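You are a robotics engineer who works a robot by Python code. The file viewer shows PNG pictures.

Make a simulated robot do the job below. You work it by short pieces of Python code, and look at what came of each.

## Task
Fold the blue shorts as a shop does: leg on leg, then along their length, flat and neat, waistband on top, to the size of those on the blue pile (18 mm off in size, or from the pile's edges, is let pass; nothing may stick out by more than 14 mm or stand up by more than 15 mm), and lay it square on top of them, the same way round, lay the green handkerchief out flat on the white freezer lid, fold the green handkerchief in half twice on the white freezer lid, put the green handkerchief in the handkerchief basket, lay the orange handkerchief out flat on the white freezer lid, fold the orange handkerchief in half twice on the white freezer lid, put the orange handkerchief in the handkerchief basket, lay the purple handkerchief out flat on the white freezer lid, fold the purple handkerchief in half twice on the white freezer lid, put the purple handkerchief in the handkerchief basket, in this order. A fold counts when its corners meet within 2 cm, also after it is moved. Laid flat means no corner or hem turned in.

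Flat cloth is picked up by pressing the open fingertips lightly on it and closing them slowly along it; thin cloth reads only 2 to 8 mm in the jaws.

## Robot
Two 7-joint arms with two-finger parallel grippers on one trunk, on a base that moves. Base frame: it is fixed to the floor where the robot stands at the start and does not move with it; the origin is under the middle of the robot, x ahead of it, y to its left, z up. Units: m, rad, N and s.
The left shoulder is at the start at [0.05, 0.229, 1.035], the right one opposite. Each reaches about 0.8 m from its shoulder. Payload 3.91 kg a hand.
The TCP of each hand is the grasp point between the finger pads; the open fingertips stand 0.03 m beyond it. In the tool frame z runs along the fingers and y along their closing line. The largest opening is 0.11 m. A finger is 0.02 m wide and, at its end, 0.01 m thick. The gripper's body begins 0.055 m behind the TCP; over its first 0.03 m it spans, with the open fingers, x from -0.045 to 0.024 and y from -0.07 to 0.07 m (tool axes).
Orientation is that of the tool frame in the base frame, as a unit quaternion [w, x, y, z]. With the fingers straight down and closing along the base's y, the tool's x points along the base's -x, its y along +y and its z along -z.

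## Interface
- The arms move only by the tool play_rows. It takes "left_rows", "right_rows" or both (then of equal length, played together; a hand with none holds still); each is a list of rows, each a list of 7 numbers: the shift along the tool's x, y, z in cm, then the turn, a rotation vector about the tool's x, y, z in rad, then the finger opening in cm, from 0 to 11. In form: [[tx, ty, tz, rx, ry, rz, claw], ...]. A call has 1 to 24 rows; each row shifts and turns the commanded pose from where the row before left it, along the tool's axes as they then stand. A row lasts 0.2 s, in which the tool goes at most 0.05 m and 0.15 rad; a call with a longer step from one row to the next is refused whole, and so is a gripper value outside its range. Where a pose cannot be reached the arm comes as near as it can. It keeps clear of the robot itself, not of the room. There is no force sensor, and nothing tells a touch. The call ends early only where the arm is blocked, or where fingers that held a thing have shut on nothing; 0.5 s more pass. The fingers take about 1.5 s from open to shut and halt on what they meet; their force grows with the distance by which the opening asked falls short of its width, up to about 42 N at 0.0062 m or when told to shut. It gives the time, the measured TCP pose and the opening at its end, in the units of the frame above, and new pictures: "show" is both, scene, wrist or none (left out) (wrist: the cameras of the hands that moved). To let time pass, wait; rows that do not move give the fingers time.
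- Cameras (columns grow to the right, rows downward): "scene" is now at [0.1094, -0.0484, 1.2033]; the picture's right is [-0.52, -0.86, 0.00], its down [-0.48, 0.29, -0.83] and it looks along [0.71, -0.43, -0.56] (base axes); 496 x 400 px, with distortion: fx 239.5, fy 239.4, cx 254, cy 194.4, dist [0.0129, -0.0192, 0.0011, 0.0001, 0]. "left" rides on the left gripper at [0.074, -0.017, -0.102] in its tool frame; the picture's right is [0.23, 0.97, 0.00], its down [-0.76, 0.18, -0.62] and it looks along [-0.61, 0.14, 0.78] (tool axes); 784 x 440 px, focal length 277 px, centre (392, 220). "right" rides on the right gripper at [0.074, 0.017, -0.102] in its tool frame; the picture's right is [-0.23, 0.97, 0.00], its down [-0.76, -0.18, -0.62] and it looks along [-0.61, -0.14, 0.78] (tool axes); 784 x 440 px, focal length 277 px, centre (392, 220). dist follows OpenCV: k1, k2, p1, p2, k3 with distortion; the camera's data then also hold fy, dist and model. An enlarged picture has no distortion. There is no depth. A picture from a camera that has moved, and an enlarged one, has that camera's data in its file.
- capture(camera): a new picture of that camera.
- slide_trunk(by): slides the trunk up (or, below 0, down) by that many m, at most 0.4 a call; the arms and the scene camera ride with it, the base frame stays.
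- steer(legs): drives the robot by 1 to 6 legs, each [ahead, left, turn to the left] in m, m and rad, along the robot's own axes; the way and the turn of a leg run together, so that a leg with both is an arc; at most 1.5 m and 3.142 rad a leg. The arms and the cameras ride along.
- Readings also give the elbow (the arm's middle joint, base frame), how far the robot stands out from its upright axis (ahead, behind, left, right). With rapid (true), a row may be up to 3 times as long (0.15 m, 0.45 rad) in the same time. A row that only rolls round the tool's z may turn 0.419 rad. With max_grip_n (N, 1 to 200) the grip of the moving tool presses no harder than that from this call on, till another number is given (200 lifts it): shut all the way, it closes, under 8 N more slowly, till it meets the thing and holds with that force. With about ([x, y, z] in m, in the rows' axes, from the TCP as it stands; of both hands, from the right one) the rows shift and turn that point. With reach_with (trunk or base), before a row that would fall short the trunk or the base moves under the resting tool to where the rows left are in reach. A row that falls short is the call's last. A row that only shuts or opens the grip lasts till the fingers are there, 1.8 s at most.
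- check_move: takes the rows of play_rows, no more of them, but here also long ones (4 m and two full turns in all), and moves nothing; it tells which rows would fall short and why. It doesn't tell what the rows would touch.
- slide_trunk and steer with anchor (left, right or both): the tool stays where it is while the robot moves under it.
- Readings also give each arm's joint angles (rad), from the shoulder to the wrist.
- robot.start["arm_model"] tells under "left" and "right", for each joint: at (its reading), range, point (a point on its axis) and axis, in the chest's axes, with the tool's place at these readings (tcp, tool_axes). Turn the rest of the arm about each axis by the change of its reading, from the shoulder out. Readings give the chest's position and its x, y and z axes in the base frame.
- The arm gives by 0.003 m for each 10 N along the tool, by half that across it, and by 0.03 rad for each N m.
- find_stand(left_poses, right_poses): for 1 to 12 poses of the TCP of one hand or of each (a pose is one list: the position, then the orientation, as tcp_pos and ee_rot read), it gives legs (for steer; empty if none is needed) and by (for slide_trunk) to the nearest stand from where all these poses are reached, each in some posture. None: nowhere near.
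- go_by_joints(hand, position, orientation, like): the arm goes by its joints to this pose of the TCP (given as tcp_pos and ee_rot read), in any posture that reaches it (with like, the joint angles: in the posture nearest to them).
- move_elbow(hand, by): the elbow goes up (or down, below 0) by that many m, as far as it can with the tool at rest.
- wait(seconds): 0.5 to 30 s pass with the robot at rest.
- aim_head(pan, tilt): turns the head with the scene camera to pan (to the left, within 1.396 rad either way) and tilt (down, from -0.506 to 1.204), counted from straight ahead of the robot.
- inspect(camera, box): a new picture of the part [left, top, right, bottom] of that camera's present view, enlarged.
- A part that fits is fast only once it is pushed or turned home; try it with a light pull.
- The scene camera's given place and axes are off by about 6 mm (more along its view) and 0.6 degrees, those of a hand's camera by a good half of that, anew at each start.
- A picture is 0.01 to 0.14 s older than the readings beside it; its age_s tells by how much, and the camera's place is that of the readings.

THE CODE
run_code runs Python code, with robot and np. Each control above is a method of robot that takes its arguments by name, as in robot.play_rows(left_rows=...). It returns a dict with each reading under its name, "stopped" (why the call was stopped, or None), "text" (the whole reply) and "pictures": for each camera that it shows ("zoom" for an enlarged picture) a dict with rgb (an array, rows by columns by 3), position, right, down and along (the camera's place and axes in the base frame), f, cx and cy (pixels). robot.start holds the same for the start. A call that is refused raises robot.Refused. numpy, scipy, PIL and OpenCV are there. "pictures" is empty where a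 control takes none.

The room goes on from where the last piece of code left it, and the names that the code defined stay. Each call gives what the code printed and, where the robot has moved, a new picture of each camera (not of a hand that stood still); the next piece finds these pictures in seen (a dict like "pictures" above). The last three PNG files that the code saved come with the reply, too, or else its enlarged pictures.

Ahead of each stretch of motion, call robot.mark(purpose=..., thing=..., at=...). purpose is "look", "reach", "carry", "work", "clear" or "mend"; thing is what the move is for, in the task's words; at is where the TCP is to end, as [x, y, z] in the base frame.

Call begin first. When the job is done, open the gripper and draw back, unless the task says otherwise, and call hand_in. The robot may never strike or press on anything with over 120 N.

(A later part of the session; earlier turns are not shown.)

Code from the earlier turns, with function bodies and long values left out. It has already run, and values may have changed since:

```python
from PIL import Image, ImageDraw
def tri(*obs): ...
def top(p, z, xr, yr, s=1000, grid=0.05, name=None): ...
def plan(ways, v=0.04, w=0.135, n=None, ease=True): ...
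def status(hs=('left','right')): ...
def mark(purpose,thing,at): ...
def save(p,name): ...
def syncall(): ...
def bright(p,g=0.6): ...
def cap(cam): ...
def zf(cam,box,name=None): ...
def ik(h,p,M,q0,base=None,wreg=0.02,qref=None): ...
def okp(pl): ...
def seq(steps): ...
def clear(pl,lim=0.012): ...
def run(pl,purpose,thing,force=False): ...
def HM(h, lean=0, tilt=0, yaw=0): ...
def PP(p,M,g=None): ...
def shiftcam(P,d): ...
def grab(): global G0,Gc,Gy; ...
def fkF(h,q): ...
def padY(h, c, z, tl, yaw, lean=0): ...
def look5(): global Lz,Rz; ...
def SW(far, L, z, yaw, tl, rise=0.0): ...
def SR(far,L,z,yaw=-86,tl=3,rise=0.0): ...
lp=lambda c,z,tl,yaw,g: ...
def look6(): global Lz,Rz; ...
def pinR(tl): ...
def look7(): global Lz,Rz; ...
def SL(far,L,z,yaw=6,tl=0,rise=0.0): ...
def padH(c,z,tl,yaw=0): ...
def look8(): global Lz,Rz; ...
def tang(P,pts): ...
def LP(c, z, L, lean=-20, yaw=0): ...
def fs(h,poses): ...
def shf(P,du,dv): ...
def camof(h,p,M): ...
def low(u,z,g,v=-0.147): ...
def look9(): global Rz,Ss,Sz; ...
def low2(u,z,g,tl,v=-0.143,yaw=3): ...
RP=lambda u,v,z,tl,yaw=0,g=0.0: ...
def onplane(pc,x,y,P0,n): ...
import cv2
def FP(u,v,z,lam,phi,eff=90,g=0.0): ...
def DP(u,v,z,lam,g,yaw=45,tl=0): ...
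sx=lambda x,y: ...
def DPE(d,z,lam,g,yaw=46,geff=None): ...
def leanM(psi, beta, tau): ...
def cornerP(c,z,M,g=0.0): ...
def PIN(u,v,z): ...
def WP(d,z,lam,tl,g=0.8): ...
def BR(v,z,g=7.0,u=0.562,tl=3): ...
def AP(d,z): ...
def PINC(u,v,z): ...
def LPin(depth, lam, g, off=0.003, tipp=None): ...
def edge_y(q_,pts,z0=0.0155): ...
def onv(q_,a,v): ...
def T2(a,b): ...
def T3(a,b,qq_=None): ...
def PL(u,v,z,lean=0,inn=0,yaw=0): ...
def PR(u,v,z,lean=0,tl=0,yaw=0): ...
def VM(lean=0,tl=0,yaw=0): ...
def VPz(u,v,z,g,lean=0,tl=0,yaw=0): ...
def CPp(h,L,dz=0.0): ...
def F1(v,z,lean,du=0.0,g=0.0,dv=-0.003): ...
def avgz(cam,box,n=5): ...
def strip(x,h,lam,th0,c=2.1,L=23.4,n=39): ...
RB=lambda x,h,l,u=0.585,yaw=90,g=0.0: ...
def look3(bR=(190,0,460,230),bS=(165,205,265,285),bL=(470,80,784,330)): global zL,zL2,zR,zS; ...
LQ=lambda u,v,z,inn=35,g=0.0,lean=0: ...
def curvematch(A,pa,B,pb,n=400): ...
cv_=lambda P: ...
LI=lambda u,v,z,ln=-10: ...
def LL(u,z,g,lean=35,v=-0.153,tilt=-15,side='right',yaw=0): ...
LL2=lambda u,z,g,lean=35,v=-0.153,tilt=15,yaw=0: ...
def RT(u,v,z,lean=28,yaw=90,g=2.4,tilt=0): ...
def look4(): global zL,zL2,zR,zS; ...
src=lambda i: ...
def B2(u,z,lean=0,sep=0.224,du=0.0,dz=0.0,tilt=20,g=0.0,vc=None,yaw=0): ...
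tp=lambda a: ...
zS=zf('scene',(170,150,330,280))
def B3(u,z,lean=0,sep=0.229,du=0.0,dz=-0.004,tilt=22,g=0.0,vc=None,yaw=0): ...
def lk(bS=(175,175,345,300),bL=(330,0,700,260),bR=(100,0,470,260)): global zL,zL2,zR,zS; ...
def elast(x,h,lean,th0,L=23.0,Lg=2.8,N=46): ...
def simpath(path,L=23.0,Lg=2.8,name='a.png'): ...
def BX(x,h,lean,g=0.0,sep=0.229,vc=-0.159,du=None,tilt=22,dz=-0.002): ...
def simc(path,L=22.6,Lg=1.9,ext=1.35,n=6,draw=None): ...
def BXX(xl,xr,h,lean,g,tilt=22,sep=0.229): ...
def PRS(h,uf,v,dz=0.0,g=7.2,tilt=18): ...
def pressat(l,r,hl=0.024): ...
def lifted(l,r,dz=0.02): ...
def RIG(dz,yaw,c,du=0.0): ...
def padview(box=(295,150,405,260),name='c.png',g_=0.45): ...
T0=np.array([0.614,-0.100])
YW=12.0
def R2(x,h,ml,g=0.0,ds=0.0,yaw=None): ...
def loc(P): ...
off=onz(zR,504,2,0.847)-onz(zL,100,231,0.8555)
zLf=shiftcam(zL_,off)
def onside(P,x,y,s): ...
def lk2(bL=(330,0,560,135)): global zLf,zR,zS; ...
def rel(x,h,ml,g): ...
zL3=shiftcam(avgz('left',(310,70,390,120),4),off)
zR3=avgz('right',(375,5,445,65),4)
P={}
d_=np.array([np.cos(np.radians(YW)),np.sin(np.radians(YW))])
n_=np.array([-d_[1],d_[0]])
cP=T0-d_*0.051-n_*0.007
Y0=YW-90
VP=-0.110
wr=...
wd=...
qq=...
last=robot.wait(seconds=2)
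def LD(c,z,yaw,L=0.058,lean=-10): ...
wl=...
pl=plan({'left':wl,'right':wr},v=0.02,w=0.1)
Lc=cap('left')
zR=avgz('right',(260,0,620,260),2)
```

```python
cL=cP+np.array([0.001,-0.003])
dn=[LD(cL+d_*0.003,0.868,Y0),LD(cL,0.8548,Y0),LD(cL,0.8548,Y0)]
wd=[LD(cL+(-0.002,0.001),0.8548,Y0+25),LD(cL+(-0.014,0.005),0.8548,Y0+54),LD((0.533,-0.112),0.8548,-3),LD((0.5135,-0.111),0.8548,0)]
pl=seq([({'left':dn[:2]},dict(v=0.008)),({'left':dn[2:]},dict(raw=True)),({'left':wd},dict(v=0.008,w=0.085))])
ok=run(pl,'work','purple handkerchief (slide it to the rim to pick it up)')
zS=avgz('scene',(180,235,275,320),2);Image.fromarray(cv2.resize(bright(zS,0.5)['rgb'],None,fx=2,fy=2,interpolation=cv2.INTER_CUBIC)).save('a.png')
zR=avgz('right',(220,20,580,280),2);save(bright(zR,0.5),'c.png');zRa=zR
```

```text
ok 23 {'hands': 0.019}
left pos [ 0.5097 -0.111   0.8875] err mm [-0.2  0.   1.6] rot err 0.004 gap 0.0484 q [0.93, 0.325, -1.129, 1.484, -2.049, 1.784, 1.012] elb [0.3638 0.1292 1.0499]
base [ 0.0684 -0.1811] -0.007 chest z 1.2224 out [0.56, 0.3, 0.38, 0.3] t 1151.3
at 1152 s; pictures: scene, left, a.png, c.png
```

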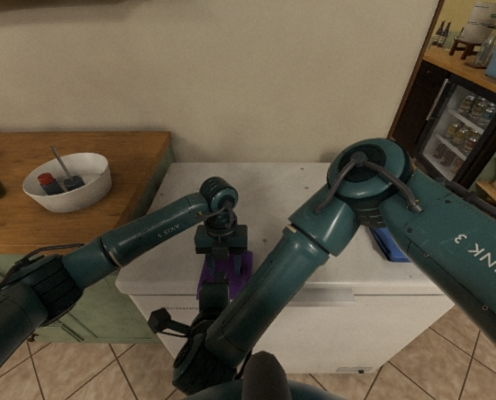

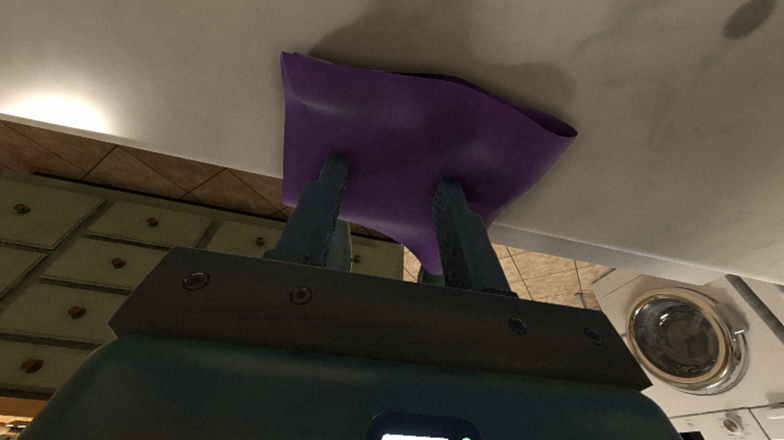

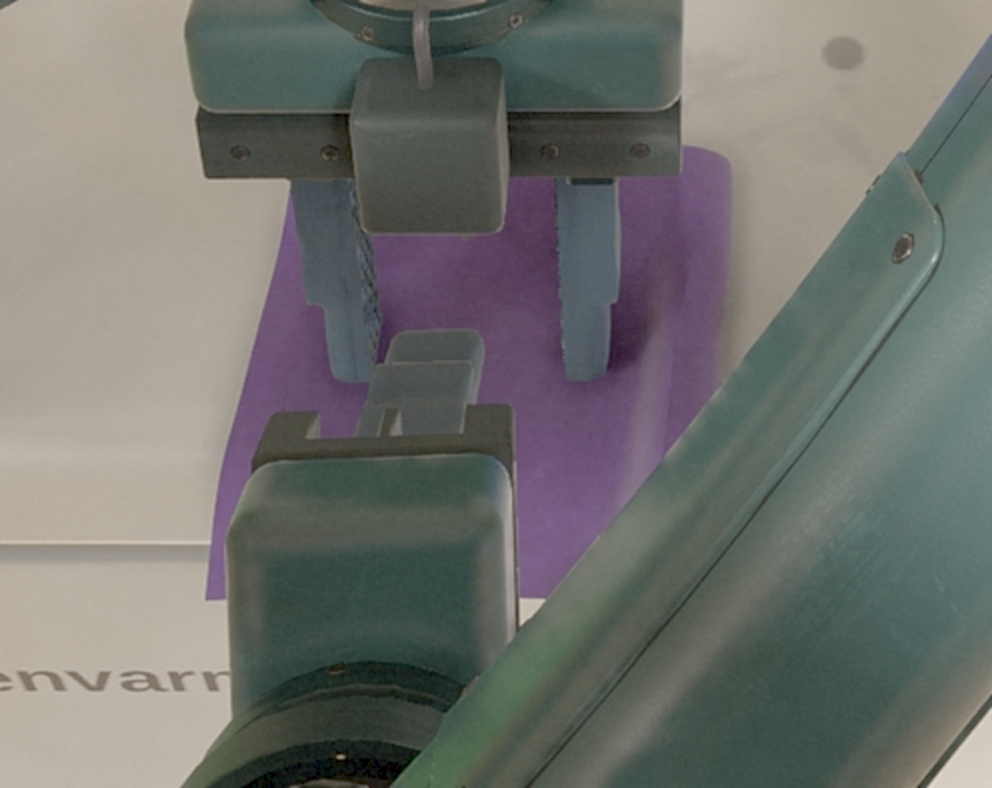

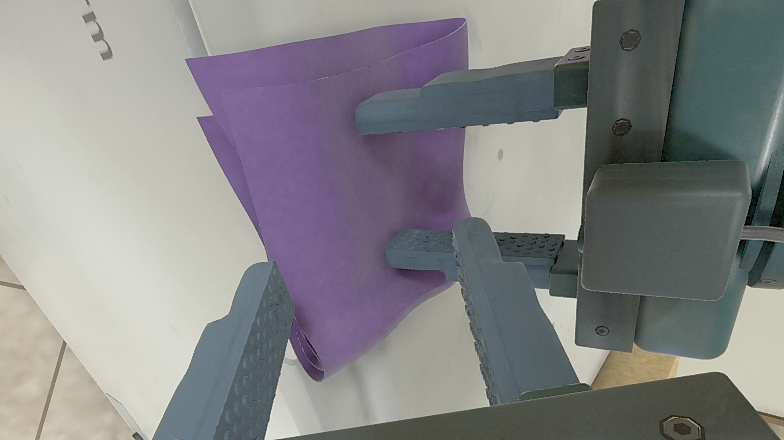

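```python
pl=plan({'right':[low2(0.426,0.838,5.6,62,VP,2),low2(0.434,0.810,6,70,VP,2)]},v=0.02,w=0.11)
ok=run(pl,'reach','purple handkerchief')
zS=avgz('scene',(180,235,275,320),2);Image.fromarray(cv2.resize(bright(zS,0.5)['rgb'],None,fx=2,fy=2,interpolation=cv2.INTER_CUBIC)).save('a.png')
zR=avgz('right',(240,20,600,290),2);save(bright(zR,0.5),'c.png')
```

```text
ok 4 {'hands': 0.03}
right pos [ 0.4172 -0.1108  0.8476] err mm [ 1.1  0.1 -0.9] rot err 0.008 gap 0.0583 q [1.243, -0.368, -2.489, 1.651, -2.862, 1.831, 0.955] elb [ 0.3813 -0.2874  1.115 ]
base [ 0.0684 -0.1811] -0.007 chest z 1.2224 out [0.56, 0.3, 0.38, 0.3] t 1153.0
at 1153 s; pictures: scene, right, a.png, c.png
```

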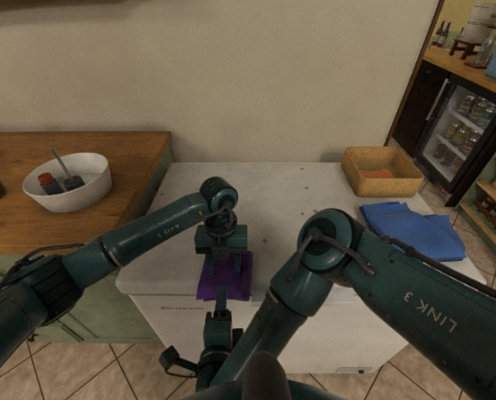

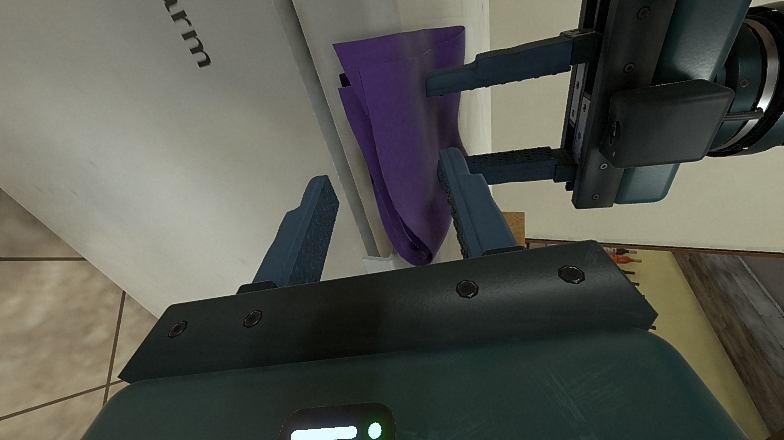

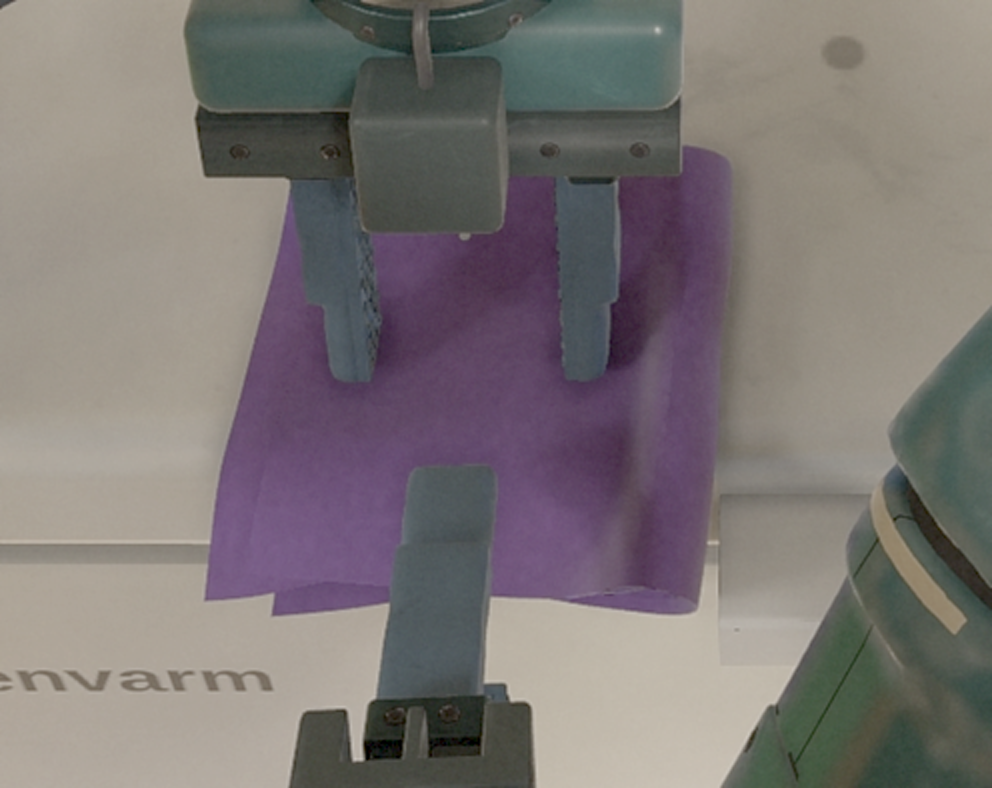

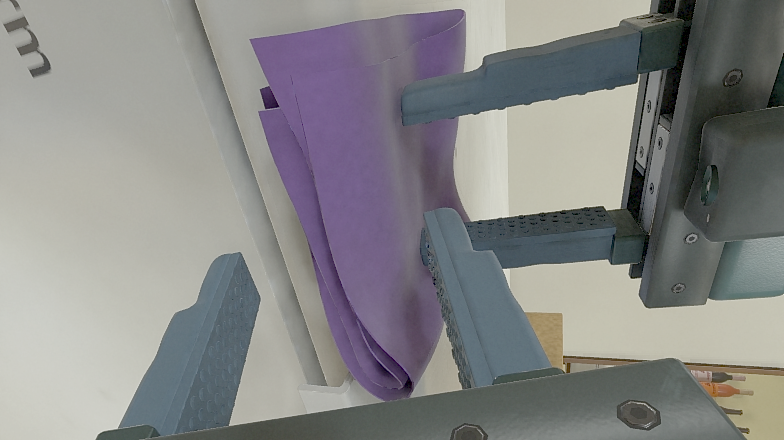

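```python
c3_,e=tri((zRa,185,59),(zR,250,39));c4_,e2=tri((zRa,196,118),(zR,258,111));print(c3_,e,c4_,e2,np.linalg.norm(c3_-c4_))
print('c2',tri((zRa,222,89),(zR,291,73)))
print(curvematch(zRa,[(225,177),(245,213),(262,246)],zR,[(258,111),(272,160),(295,210),(312,255),(322,305),(345,360),(370,392)]))
print('loop',tri((zRa,318,381),(zR,392,400)))
```

```text
[ 0.449  -0.045   0.8278] [0.0001, 0.0001] [ 0.4459 -0.0618  0.8255] [0.0, 0.0] 0.017233849440588693
c2 (array([ 0.4539, -0.0553,  0.8345]), [0.0001, 0.0001])
[[ 0.4484 -0.0832  0.8247  0.    ]
 [ 0.4503 -0.0982  0.8255  0.    ]
 [ 0.4523 -0.1137  0.8251  0.    ]]
loop (array([ 0.4391, -0.1688,  0.8494]), [0.0001, 0.0001])
at 1153 s; pictures: none, as the robot has not moved
```

```python
VP=-0.107
w=[low2(0.450,0.810,6.0,70,VP,2),low2(0.4705,0.812,6.0,70,VP,2)]
arc=[low2(0.4707,0.819,5.5,70,VP,2),low2(0.468,0.830,4.7,70,VP,2),low2(0.467,0.841,3.8,70,VP,2),low2(0.468,0.850,3.0,69,VP,2)]
pl=seq([({'right':w},dict(v=0.01)),({'right':arc},dict(v=0.006,ease=False))])
ok=run(pl,'reach','purple handkerchief',force=True)
zS=avgz('scene',(180,235,275,320),2);Image.fromarray(cv2.resize(bright(zS,0.5)['rgb'],None,fx=2,fy=2,interpolation=cv2.INTER_CUBIC)).save('a.png')
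zR=avgz('right',(240,20,600,290),2);save(bright(zR,0.5),'b.png');qa=padview()
```

```text
ok 9 {'hands': 0.03}
right pos [ 0.4458 -0.1078  0.874 ] err mm [ 0.4  0.1 -0.8] rot err 0.004 gap 0.0299 q [1.349, -0.328, -2.419, 1.693, -2.826, 1.765, 0.909] elb [ 0.3946 -0.2986  1.144 ]
base [ 0.0684 -0.1811] -0.007 chest z 1.2224 out [0.56, 0.3, 0.38, 0.3] t 1155.1
at 1155 s; pictures: scene, right, a.png, b.png, c.png
```

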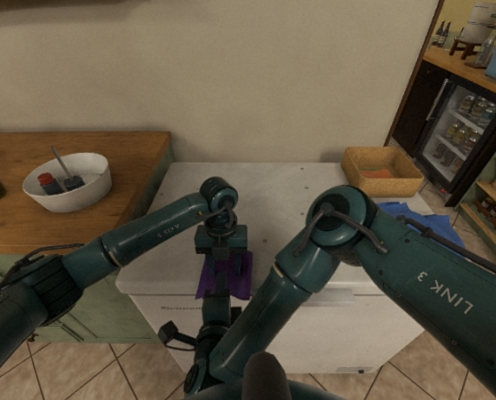

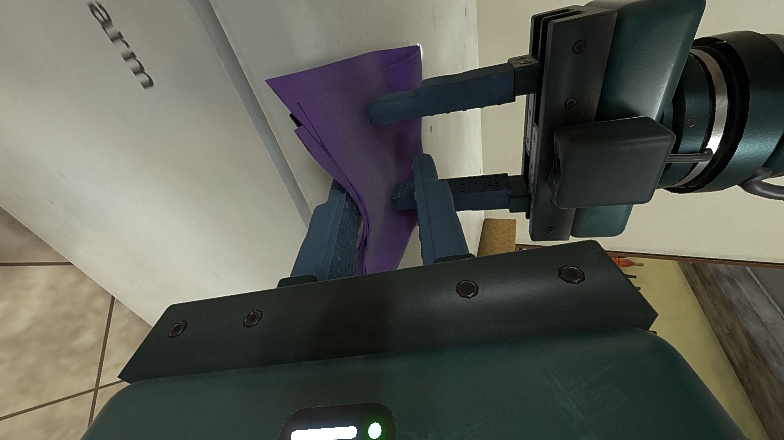

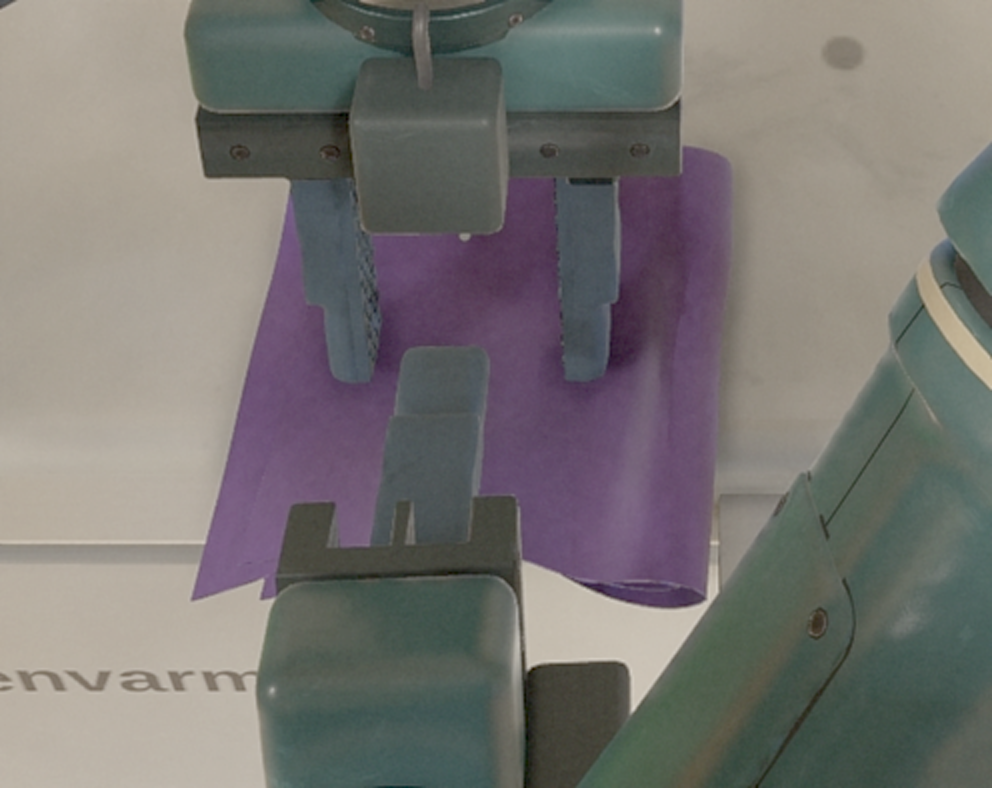

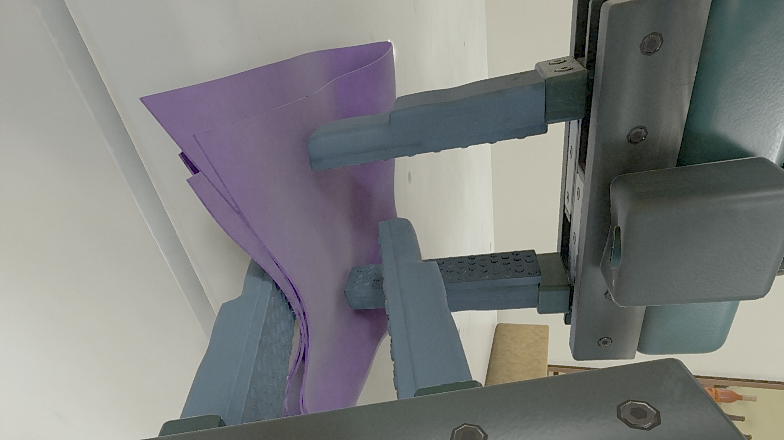

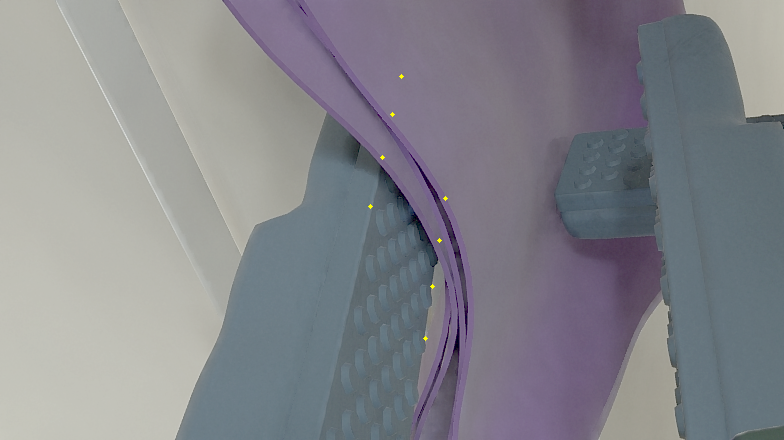

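```python
pl={'right':[low2(0.4735,0.8498,3.0,69,VP,2)]+[low2(0.4735,0.8498,g,69,VP,2) for g in (2.4,1.8,1.2,0.6,0.0,0.0)]}
ok=run(pl,'reach','purple handkerchief',force=True)
zS=avgz('scene',(180,235,275,320),2);Image.fromarray(cv2.resize(bright(zS,0.5)['rgb'],None,fx=2,fy=2,interpolation=cv2.INTER_CUBIC)).save('a.png')
zR=avgz('right',(260,40,500,250),2);save(bright(zR,0.5),'b.png')
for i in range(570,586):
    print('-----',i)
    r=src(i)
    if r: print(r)
```

```text
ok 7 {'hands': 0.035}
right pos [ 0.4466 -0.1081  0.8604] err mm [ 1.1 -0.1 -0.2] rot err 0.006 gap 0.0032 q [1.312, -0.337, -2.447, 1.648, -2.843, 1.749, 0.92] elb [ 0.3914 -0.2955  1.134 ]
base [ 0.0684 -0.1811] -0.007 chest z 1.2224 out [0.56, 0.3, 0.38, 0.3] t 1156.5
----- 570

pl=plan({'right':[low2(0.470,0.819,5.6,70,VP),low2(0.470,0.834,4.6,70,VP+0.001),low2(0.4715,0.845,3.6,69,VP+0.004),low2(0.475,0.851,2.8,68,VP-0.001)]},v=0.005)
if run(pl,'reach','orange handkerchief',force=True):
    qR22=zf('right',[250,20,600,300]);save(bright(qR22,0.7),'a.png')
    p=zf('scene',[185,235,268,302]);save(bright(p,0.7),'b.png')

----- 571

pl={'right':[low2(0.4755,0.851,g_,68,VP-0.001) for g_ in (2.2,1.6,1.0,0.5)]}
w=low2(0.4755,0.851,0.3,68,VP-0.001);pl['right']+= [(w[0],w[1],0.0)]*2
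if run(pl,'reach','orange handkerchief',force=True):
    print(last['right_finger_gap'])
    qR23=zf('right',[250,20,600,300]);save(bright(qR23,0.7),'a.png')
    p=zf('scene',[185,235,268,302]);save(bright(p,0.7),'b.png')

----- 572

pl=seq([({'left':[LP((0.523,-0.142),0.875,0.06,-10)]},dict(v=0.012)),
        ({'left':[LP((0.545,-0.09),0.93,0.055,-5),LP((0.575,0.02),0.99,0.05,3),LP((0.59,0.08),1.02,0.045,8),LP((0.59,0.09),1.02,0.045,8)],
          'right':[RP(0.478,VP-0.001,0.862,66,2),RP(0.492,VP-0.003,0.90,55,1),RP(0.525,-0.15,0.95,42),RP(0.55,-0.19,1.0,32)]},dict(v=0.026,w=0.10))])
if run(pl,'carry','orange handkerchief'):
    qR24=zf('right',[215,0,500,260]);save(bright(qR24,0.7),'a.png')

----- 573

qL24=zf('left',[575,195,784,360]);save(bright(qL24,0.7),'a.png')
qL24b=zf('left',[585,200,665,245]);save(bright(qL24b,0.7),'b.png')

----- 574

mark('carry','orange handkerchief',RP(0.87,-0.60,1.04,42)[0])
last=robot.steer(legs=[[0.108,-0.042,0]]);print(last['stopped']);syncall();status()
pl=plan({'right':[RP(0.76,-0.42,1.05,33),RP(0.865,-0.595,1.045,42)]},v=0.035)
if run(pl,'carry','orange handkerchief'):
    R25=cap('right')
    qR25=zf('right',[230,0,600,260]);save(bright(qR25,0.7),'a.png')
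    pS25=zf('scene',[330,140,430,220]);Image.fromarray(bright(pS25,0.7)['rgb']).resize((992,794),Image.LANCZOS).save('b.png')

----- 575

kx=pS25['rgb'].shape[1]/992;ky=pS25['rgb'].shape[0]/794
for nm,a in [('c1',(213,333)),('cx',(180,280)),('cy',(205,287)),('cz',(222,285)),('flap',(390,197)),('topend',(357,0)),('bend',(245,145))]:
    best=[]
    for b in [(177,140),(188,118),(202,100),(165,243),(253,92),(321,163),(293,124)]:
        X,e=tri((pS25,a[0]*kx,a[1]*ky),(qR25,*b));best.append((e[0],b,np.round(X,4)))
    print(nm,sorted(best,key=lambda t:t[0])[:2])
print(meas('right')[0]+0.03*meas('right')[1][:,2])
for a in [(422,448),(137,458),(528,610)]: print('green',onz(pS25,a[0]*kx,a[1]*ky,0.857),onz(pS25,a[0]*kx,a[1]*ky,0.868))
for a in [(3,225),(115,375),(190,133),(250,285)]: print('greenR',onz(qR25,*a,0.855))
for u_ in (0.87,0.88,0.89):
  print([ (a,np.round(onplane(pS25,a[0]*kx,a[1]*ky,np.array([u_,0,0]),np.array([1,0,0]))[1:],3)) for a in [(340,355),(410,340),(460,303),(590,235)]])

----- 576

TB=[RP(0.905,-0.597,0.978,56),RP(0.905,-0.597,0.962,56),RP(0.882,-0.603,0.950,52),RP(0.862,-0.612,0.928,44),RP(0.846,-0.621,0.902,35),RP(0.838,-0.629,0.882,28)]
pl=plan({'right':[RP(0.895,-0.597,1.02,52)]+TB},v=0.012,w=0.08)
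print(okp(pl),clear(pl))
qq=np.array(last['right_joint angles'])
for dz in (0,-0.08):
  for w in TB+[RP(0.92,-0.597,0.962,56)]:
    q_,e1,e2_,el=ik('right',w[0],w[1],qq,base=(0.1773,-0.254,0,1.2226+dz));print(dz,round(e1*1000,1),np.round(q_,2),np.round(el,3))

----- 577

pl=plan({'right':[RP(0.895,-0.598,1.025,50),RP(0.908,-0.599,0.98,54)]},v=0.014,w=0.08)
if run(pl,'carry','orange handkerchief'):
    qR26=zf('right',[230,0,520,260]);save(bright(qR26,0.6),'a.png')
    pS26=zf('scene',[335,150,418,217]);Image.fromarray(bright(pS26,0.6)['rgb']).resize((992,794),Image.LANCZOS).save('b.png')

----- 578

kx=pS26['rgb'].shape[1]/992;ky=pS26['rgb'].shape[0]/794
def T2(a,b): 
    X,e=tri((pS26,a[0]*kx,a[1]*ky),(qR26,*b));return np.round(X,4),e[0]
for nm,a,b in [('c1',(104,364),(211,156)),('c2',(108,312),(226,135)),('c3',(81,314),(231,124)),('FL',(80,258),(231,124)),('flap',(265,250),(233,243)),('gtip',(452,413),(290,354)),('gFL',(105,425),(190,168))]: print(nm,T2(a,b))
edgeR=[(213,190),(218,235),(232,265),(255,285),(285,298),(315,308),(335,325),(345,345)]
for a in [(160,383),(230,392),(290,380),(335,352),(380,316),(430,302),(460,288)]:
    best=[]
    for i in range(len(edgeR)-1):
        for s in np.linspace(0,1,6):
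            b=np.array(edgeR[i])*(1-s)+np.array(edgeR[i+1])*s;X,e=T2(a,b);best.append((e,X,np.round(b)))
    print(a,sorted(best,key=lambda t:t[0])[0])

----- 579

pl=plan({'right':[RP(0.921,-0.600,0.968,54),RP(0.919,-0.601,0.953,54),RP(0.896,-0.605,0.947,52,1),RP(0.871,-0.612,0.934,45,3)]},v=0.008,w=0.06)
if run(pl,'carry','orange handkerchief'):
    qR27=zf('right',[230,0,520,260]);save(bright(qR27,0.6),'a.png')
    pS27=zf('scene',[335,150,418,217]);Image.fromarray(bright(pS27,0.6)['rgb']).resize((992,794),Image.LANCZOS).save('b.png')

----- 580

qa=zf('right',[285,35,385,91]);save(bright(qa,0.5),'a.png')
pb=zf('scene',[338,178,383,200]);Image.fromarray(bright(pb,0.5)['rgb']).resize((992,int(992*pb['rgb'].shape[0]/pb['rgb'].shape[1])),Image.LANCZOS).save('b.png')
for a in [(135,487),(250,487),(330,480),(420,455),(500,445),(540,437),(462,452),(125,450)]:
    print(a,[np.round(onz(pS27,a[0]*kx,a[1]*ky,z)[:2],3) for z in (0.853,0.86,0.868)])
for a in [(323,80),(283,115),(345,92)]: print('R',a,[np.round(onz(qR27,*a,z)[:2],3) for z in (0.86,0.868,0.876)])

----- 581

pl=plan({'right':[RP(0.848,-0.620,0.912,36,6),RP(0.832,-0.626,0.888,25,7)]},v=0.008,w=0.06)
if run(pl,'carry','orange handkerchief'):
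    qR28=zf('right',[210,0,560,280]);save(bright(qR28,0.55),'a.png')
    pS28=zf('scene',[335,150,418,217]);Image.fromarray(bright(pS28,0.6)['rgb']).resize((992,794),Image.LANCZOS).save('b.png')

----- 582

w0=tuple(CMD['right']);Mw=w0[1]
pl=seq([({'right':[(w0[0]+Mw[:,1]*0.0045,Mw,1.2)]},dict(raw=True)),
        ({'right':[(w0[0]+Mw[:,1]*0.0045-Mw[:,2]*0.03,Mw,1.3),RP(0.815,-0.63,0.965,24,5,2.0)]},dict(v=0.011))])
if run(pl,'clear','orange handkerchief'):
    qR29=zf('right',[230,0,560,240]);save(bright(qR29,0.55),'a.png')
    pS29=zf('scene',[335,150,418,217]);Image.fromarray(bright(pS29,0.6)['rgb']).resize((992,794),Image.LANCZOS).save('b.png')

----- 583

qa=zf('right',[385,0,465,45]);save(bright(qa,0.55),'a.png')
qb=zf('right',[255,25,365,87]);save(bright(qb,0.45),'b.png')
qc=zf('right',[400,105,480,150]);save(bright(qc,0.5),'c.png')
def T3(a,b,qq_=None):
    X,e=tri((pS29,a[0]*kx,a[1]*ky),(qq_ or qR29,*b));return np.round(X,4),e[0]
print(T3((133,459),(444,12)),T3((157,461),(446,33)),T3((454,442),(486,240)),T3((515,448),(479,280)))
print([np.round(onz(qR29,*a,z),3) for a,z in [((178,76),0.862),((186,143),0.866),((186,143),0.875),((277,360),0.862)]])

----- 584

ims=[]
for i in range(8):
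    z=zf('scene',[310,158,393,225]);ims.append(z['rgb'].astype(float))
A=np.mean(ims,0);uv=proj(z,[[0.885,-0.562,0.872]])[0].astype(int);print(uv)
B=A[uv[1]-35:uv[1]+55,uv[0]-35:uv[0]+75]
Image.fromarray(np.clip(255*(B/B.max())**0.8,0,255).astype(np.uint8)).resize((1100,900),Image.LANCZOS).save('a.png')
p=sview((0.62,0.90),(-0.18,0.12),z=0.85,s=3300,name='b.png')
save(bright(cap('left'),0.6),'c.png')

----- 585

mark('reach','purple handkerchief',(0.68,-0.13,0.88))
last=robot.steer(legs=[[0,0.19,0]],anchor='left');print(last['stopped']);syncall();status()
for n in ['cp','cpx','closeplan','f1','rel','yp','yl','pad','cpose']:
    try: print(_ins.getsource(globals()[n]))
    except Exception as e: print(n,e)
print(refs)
at 1157 s; pictures: scene, right, a.png, b.png
```

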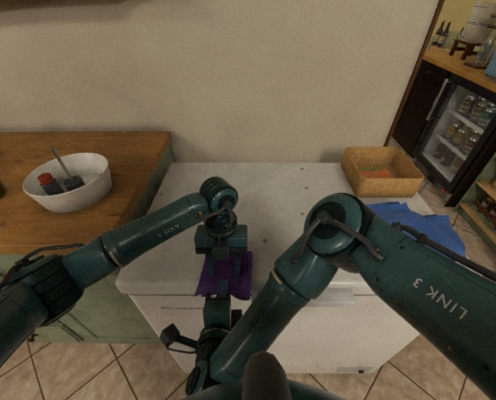

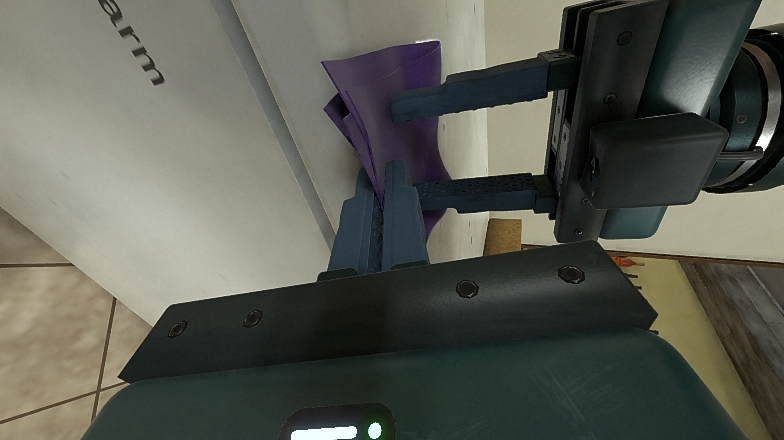

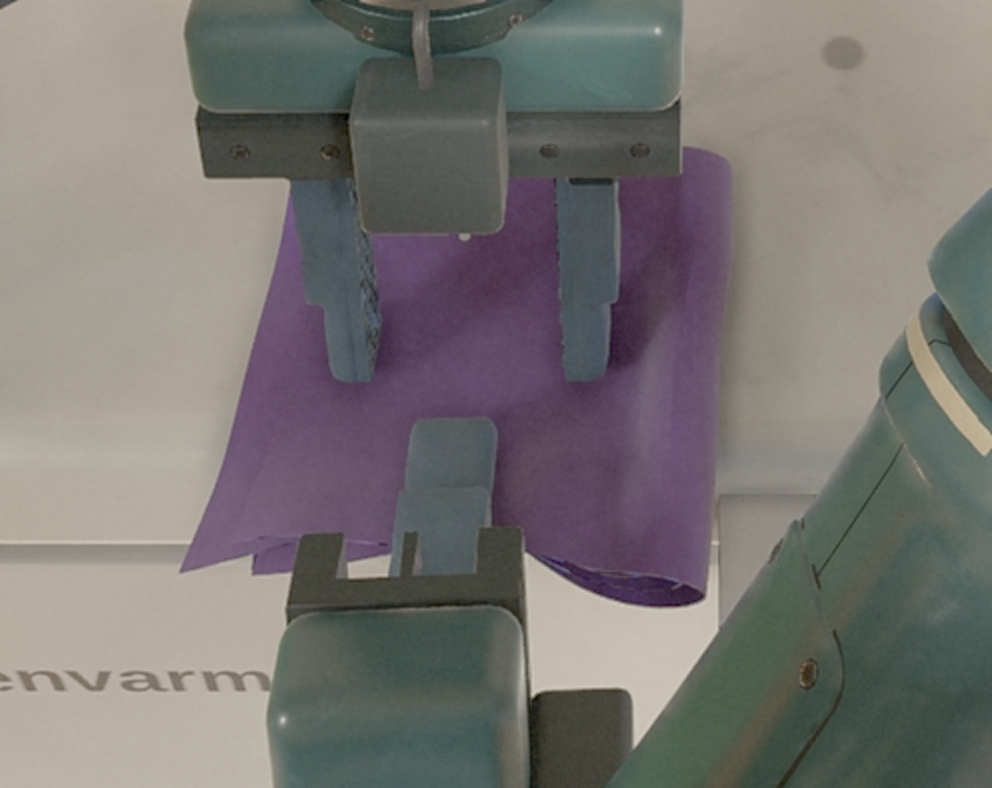

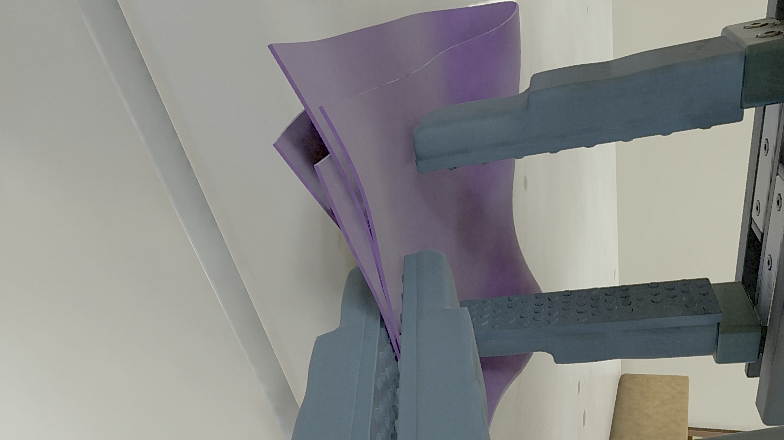

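```python
q1=avgz('right',(325,125,415,225),4);save(bright(q1,0.4),'a.png')
Lc=cap('left');save(bright(Lc,0.5),'b.png')
q2=avgz('scene',(215,280,260,305),4);Image.fromarray(cv2.resize(bright(q2,0.45)['rgb'],None,fx=2,fy=2,interpolation=cv2.INTER_CUBIC)).save('c.png')
```

```text
at 1157 s; pictures: a.png, b.png, c.png
```

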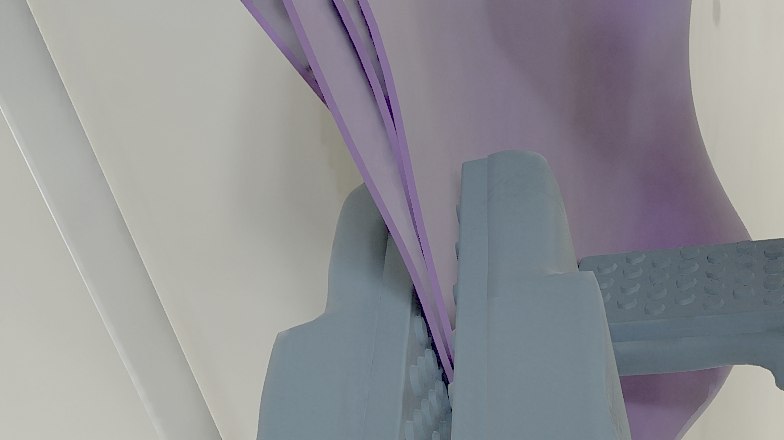

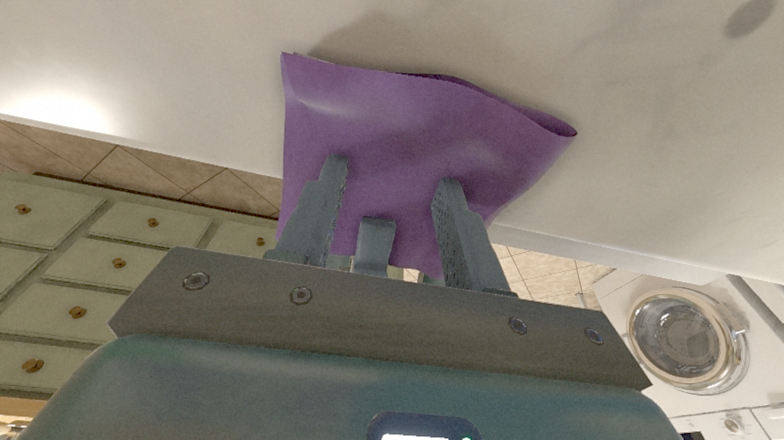

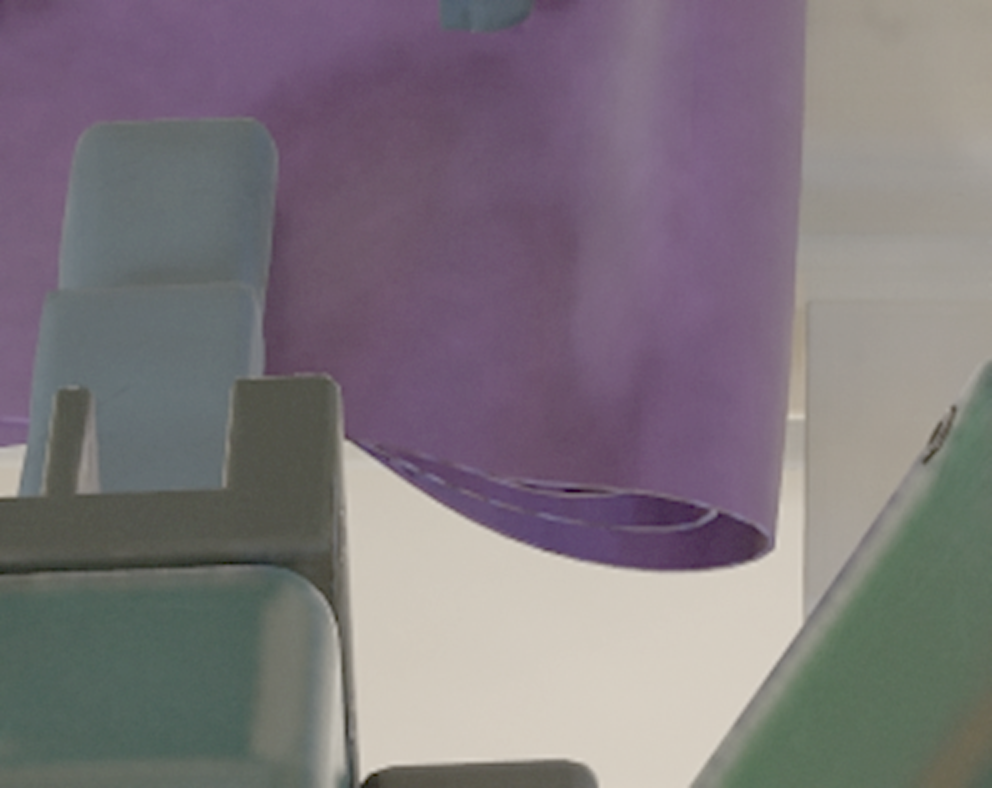

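```python
pl=seq([({'left':[LD((0.518,-0.111),0.877,0)]},dict(v=0.012)),
        ({'left':[LP((0.545,-0.07),0.93,0.055,-5),LP((0.575,0.03),0.99,0.05,3),LP((0.59,0.085),1.02,0.045,8),LP((0.59,0.09),1.02,0.045,8)],
          'right':[RP(0.477,VP-0.001,0.861,67,2),RP(0.492,VP-0.003,0.90,56,1),RP(0.525,-0.14,0.95,45),RP(0.55,-0.18,1.0,38)]},dict(v=0.024,w=0.10))])
if run(pl,'carry','purple handkerchief'):
    zR=avgz('right',(215,0,560,260),1);save(bright(zR,0.55),'a.png')
    zS=zf('scene',(205,195,305,285));Image.fromarray(cv2.resize(bright(zS,0.5)['rgb'],None,fx=2,fy=2,interpolation=cv2.INTER_CUBIC)).save('b.png')
    zL=zf('left',(560,170,784,380));save(bright(zL,0.6),'c.png')
```

```text
ok 17 {'hands': 0.044}
right pos [ 0.5318 -0.18    1.0234] err mm [ 0.3 -0.  -0.2] rot err 0.006 gap 0.0032 q [1.808, 0.216, -1.965, 1.932, -2.155, 1.299, 0.304] elb [ 0.4155 -0.4588  1.287 ]
left pos [0.5954 0.0891 1.052 ] err mm [ 0.7 -0.9  1. ] rot err 0.005 gap 0.0357 q [1.29, 0.827, -1.112, 1.6, -1.848, 1.717, 0.689] elb [0.3357 0.2641 1.17  ]
base [ 0.0684 -0.1811] -0.007 chest z 1.2229 out [0.61, 0.3, 0.52, 0.34] t 1160.5
at 1161 s; pictures: scene, right, left, a.png, b.png, c.png
```

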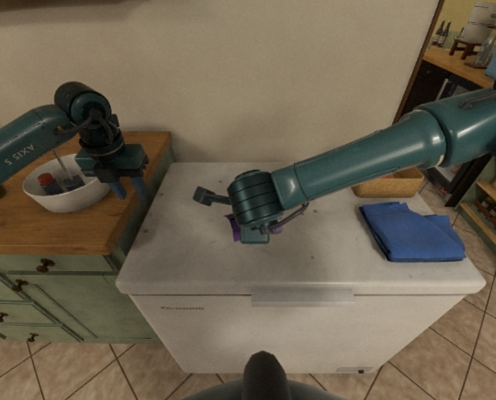

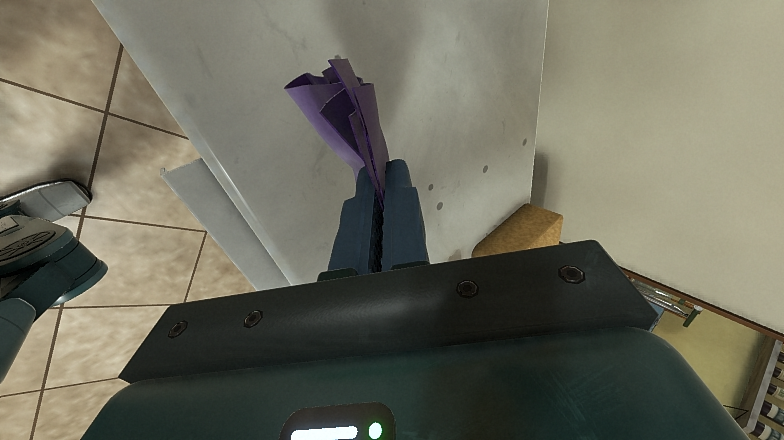

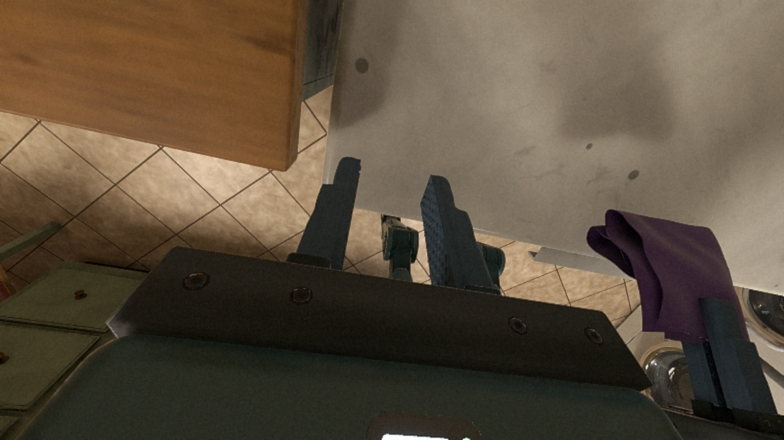

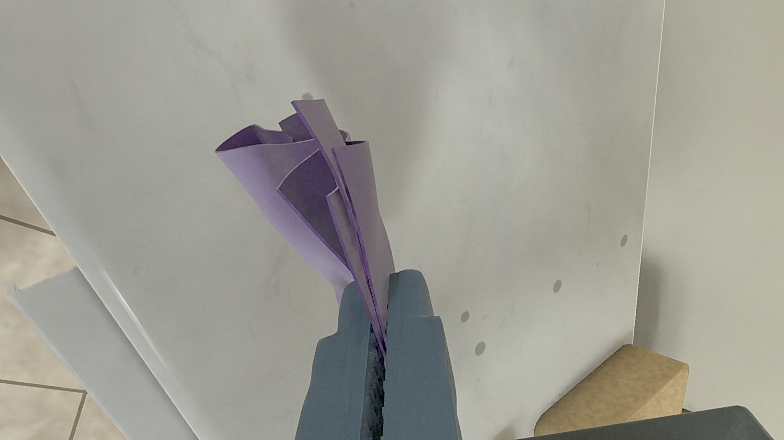

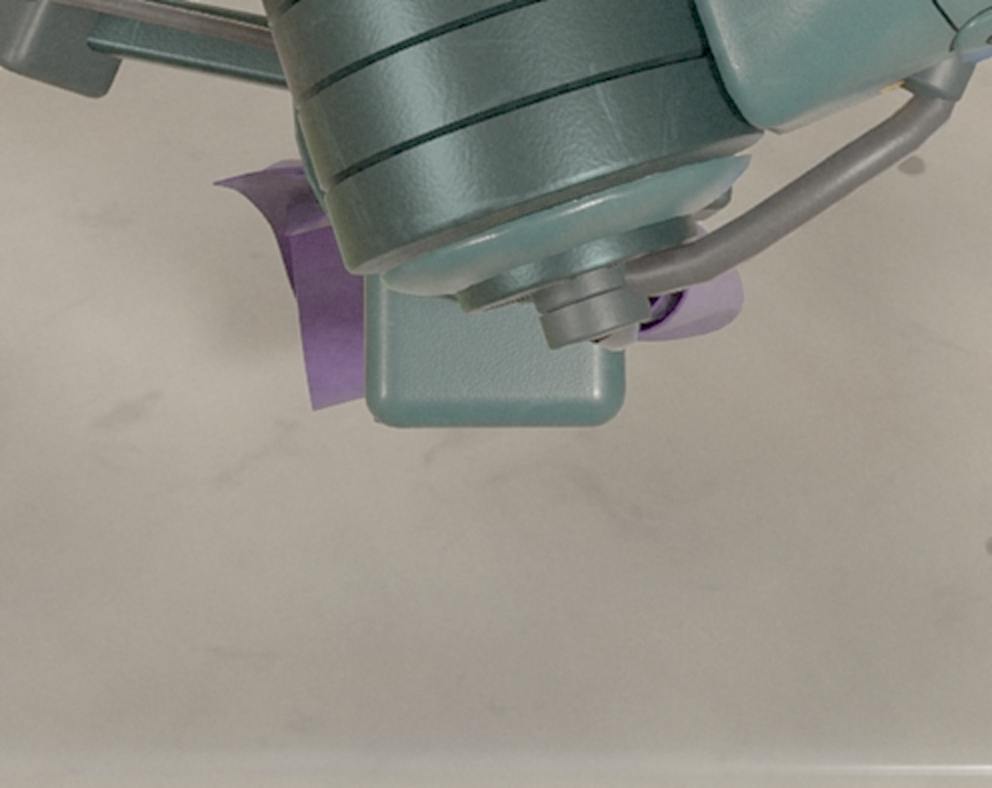

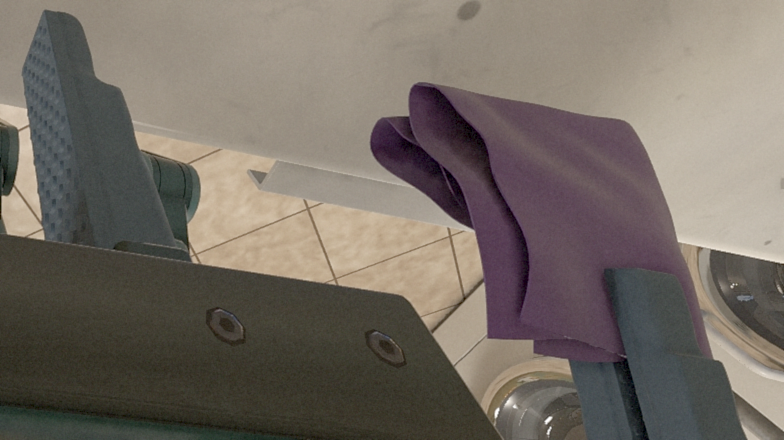

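```python
mark('carry','purple handkerchief',RP(0.87,-0.60,1.05,46)[0])
last=robot.steer(legs=[[0.106,-0.073,0]]);print(last['stopped']);syncall();status()
pl=plan({'right':[RP(0.755,-0.43,1.06,40),RP(0.86,-0.598,1.055,48)]},v=0.028)
if run(pl,'carry','purple handkerchief'):
    zR=avgz('right',(150,0,600,260),1);save(bright(zR,0.6),'a.png')
    zS=avgz('scene',(325,130,425,215),2);Image.fromarray(cv2.resize(bright(zS,0.6)['rgb'],None,fx=2,fy=2,interpolation=cv2.INTER_CUBIC)).save('b.png')
```

```text
None
left pos [0.701  0.0174 1.0519] err mm [0. 0. 0.] rot err 0.0 gap 0.0357 q [1.29, 0.831, -1.114, 1.606, -1.852, 1.714, 0.691] elb [0.44   0.193  1.1701]
right pos [ 0.638  -0.2518  1.0226] err mm [0. 0. 0.] rot err 0.0 gap 0.0032 q [1.806, 0.215, -1.967, 1.932, -2.157, 1.299, 0.305] elb [ 0.5214 -0.5308  1.2871]
base [ 0.1783 -0.2533] -0.008 chest z 1.2231 out [0.61, 0.3, 0.52, 0.34] t 1162.8
ok 15 {'hands': 0.121}
right pos [ 0.8371 -0.5978  1.0754] err mm [-0.6  0.2  0.3] rot err 0.004 gap 0.0032 q [1.859, 0.88, -2.084, 1.422, -1.951, 0.627, -0.731] elb [ 0.4261 -0.7102  1.2729]
base [ 0.1787 -0.2536] -0.008 chest z 1.2229 out [0.7, 0.3, 0.52, 0.53] t 1166.7
at 1167 s; pictures: scene, right, left, a.png, b.png
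```

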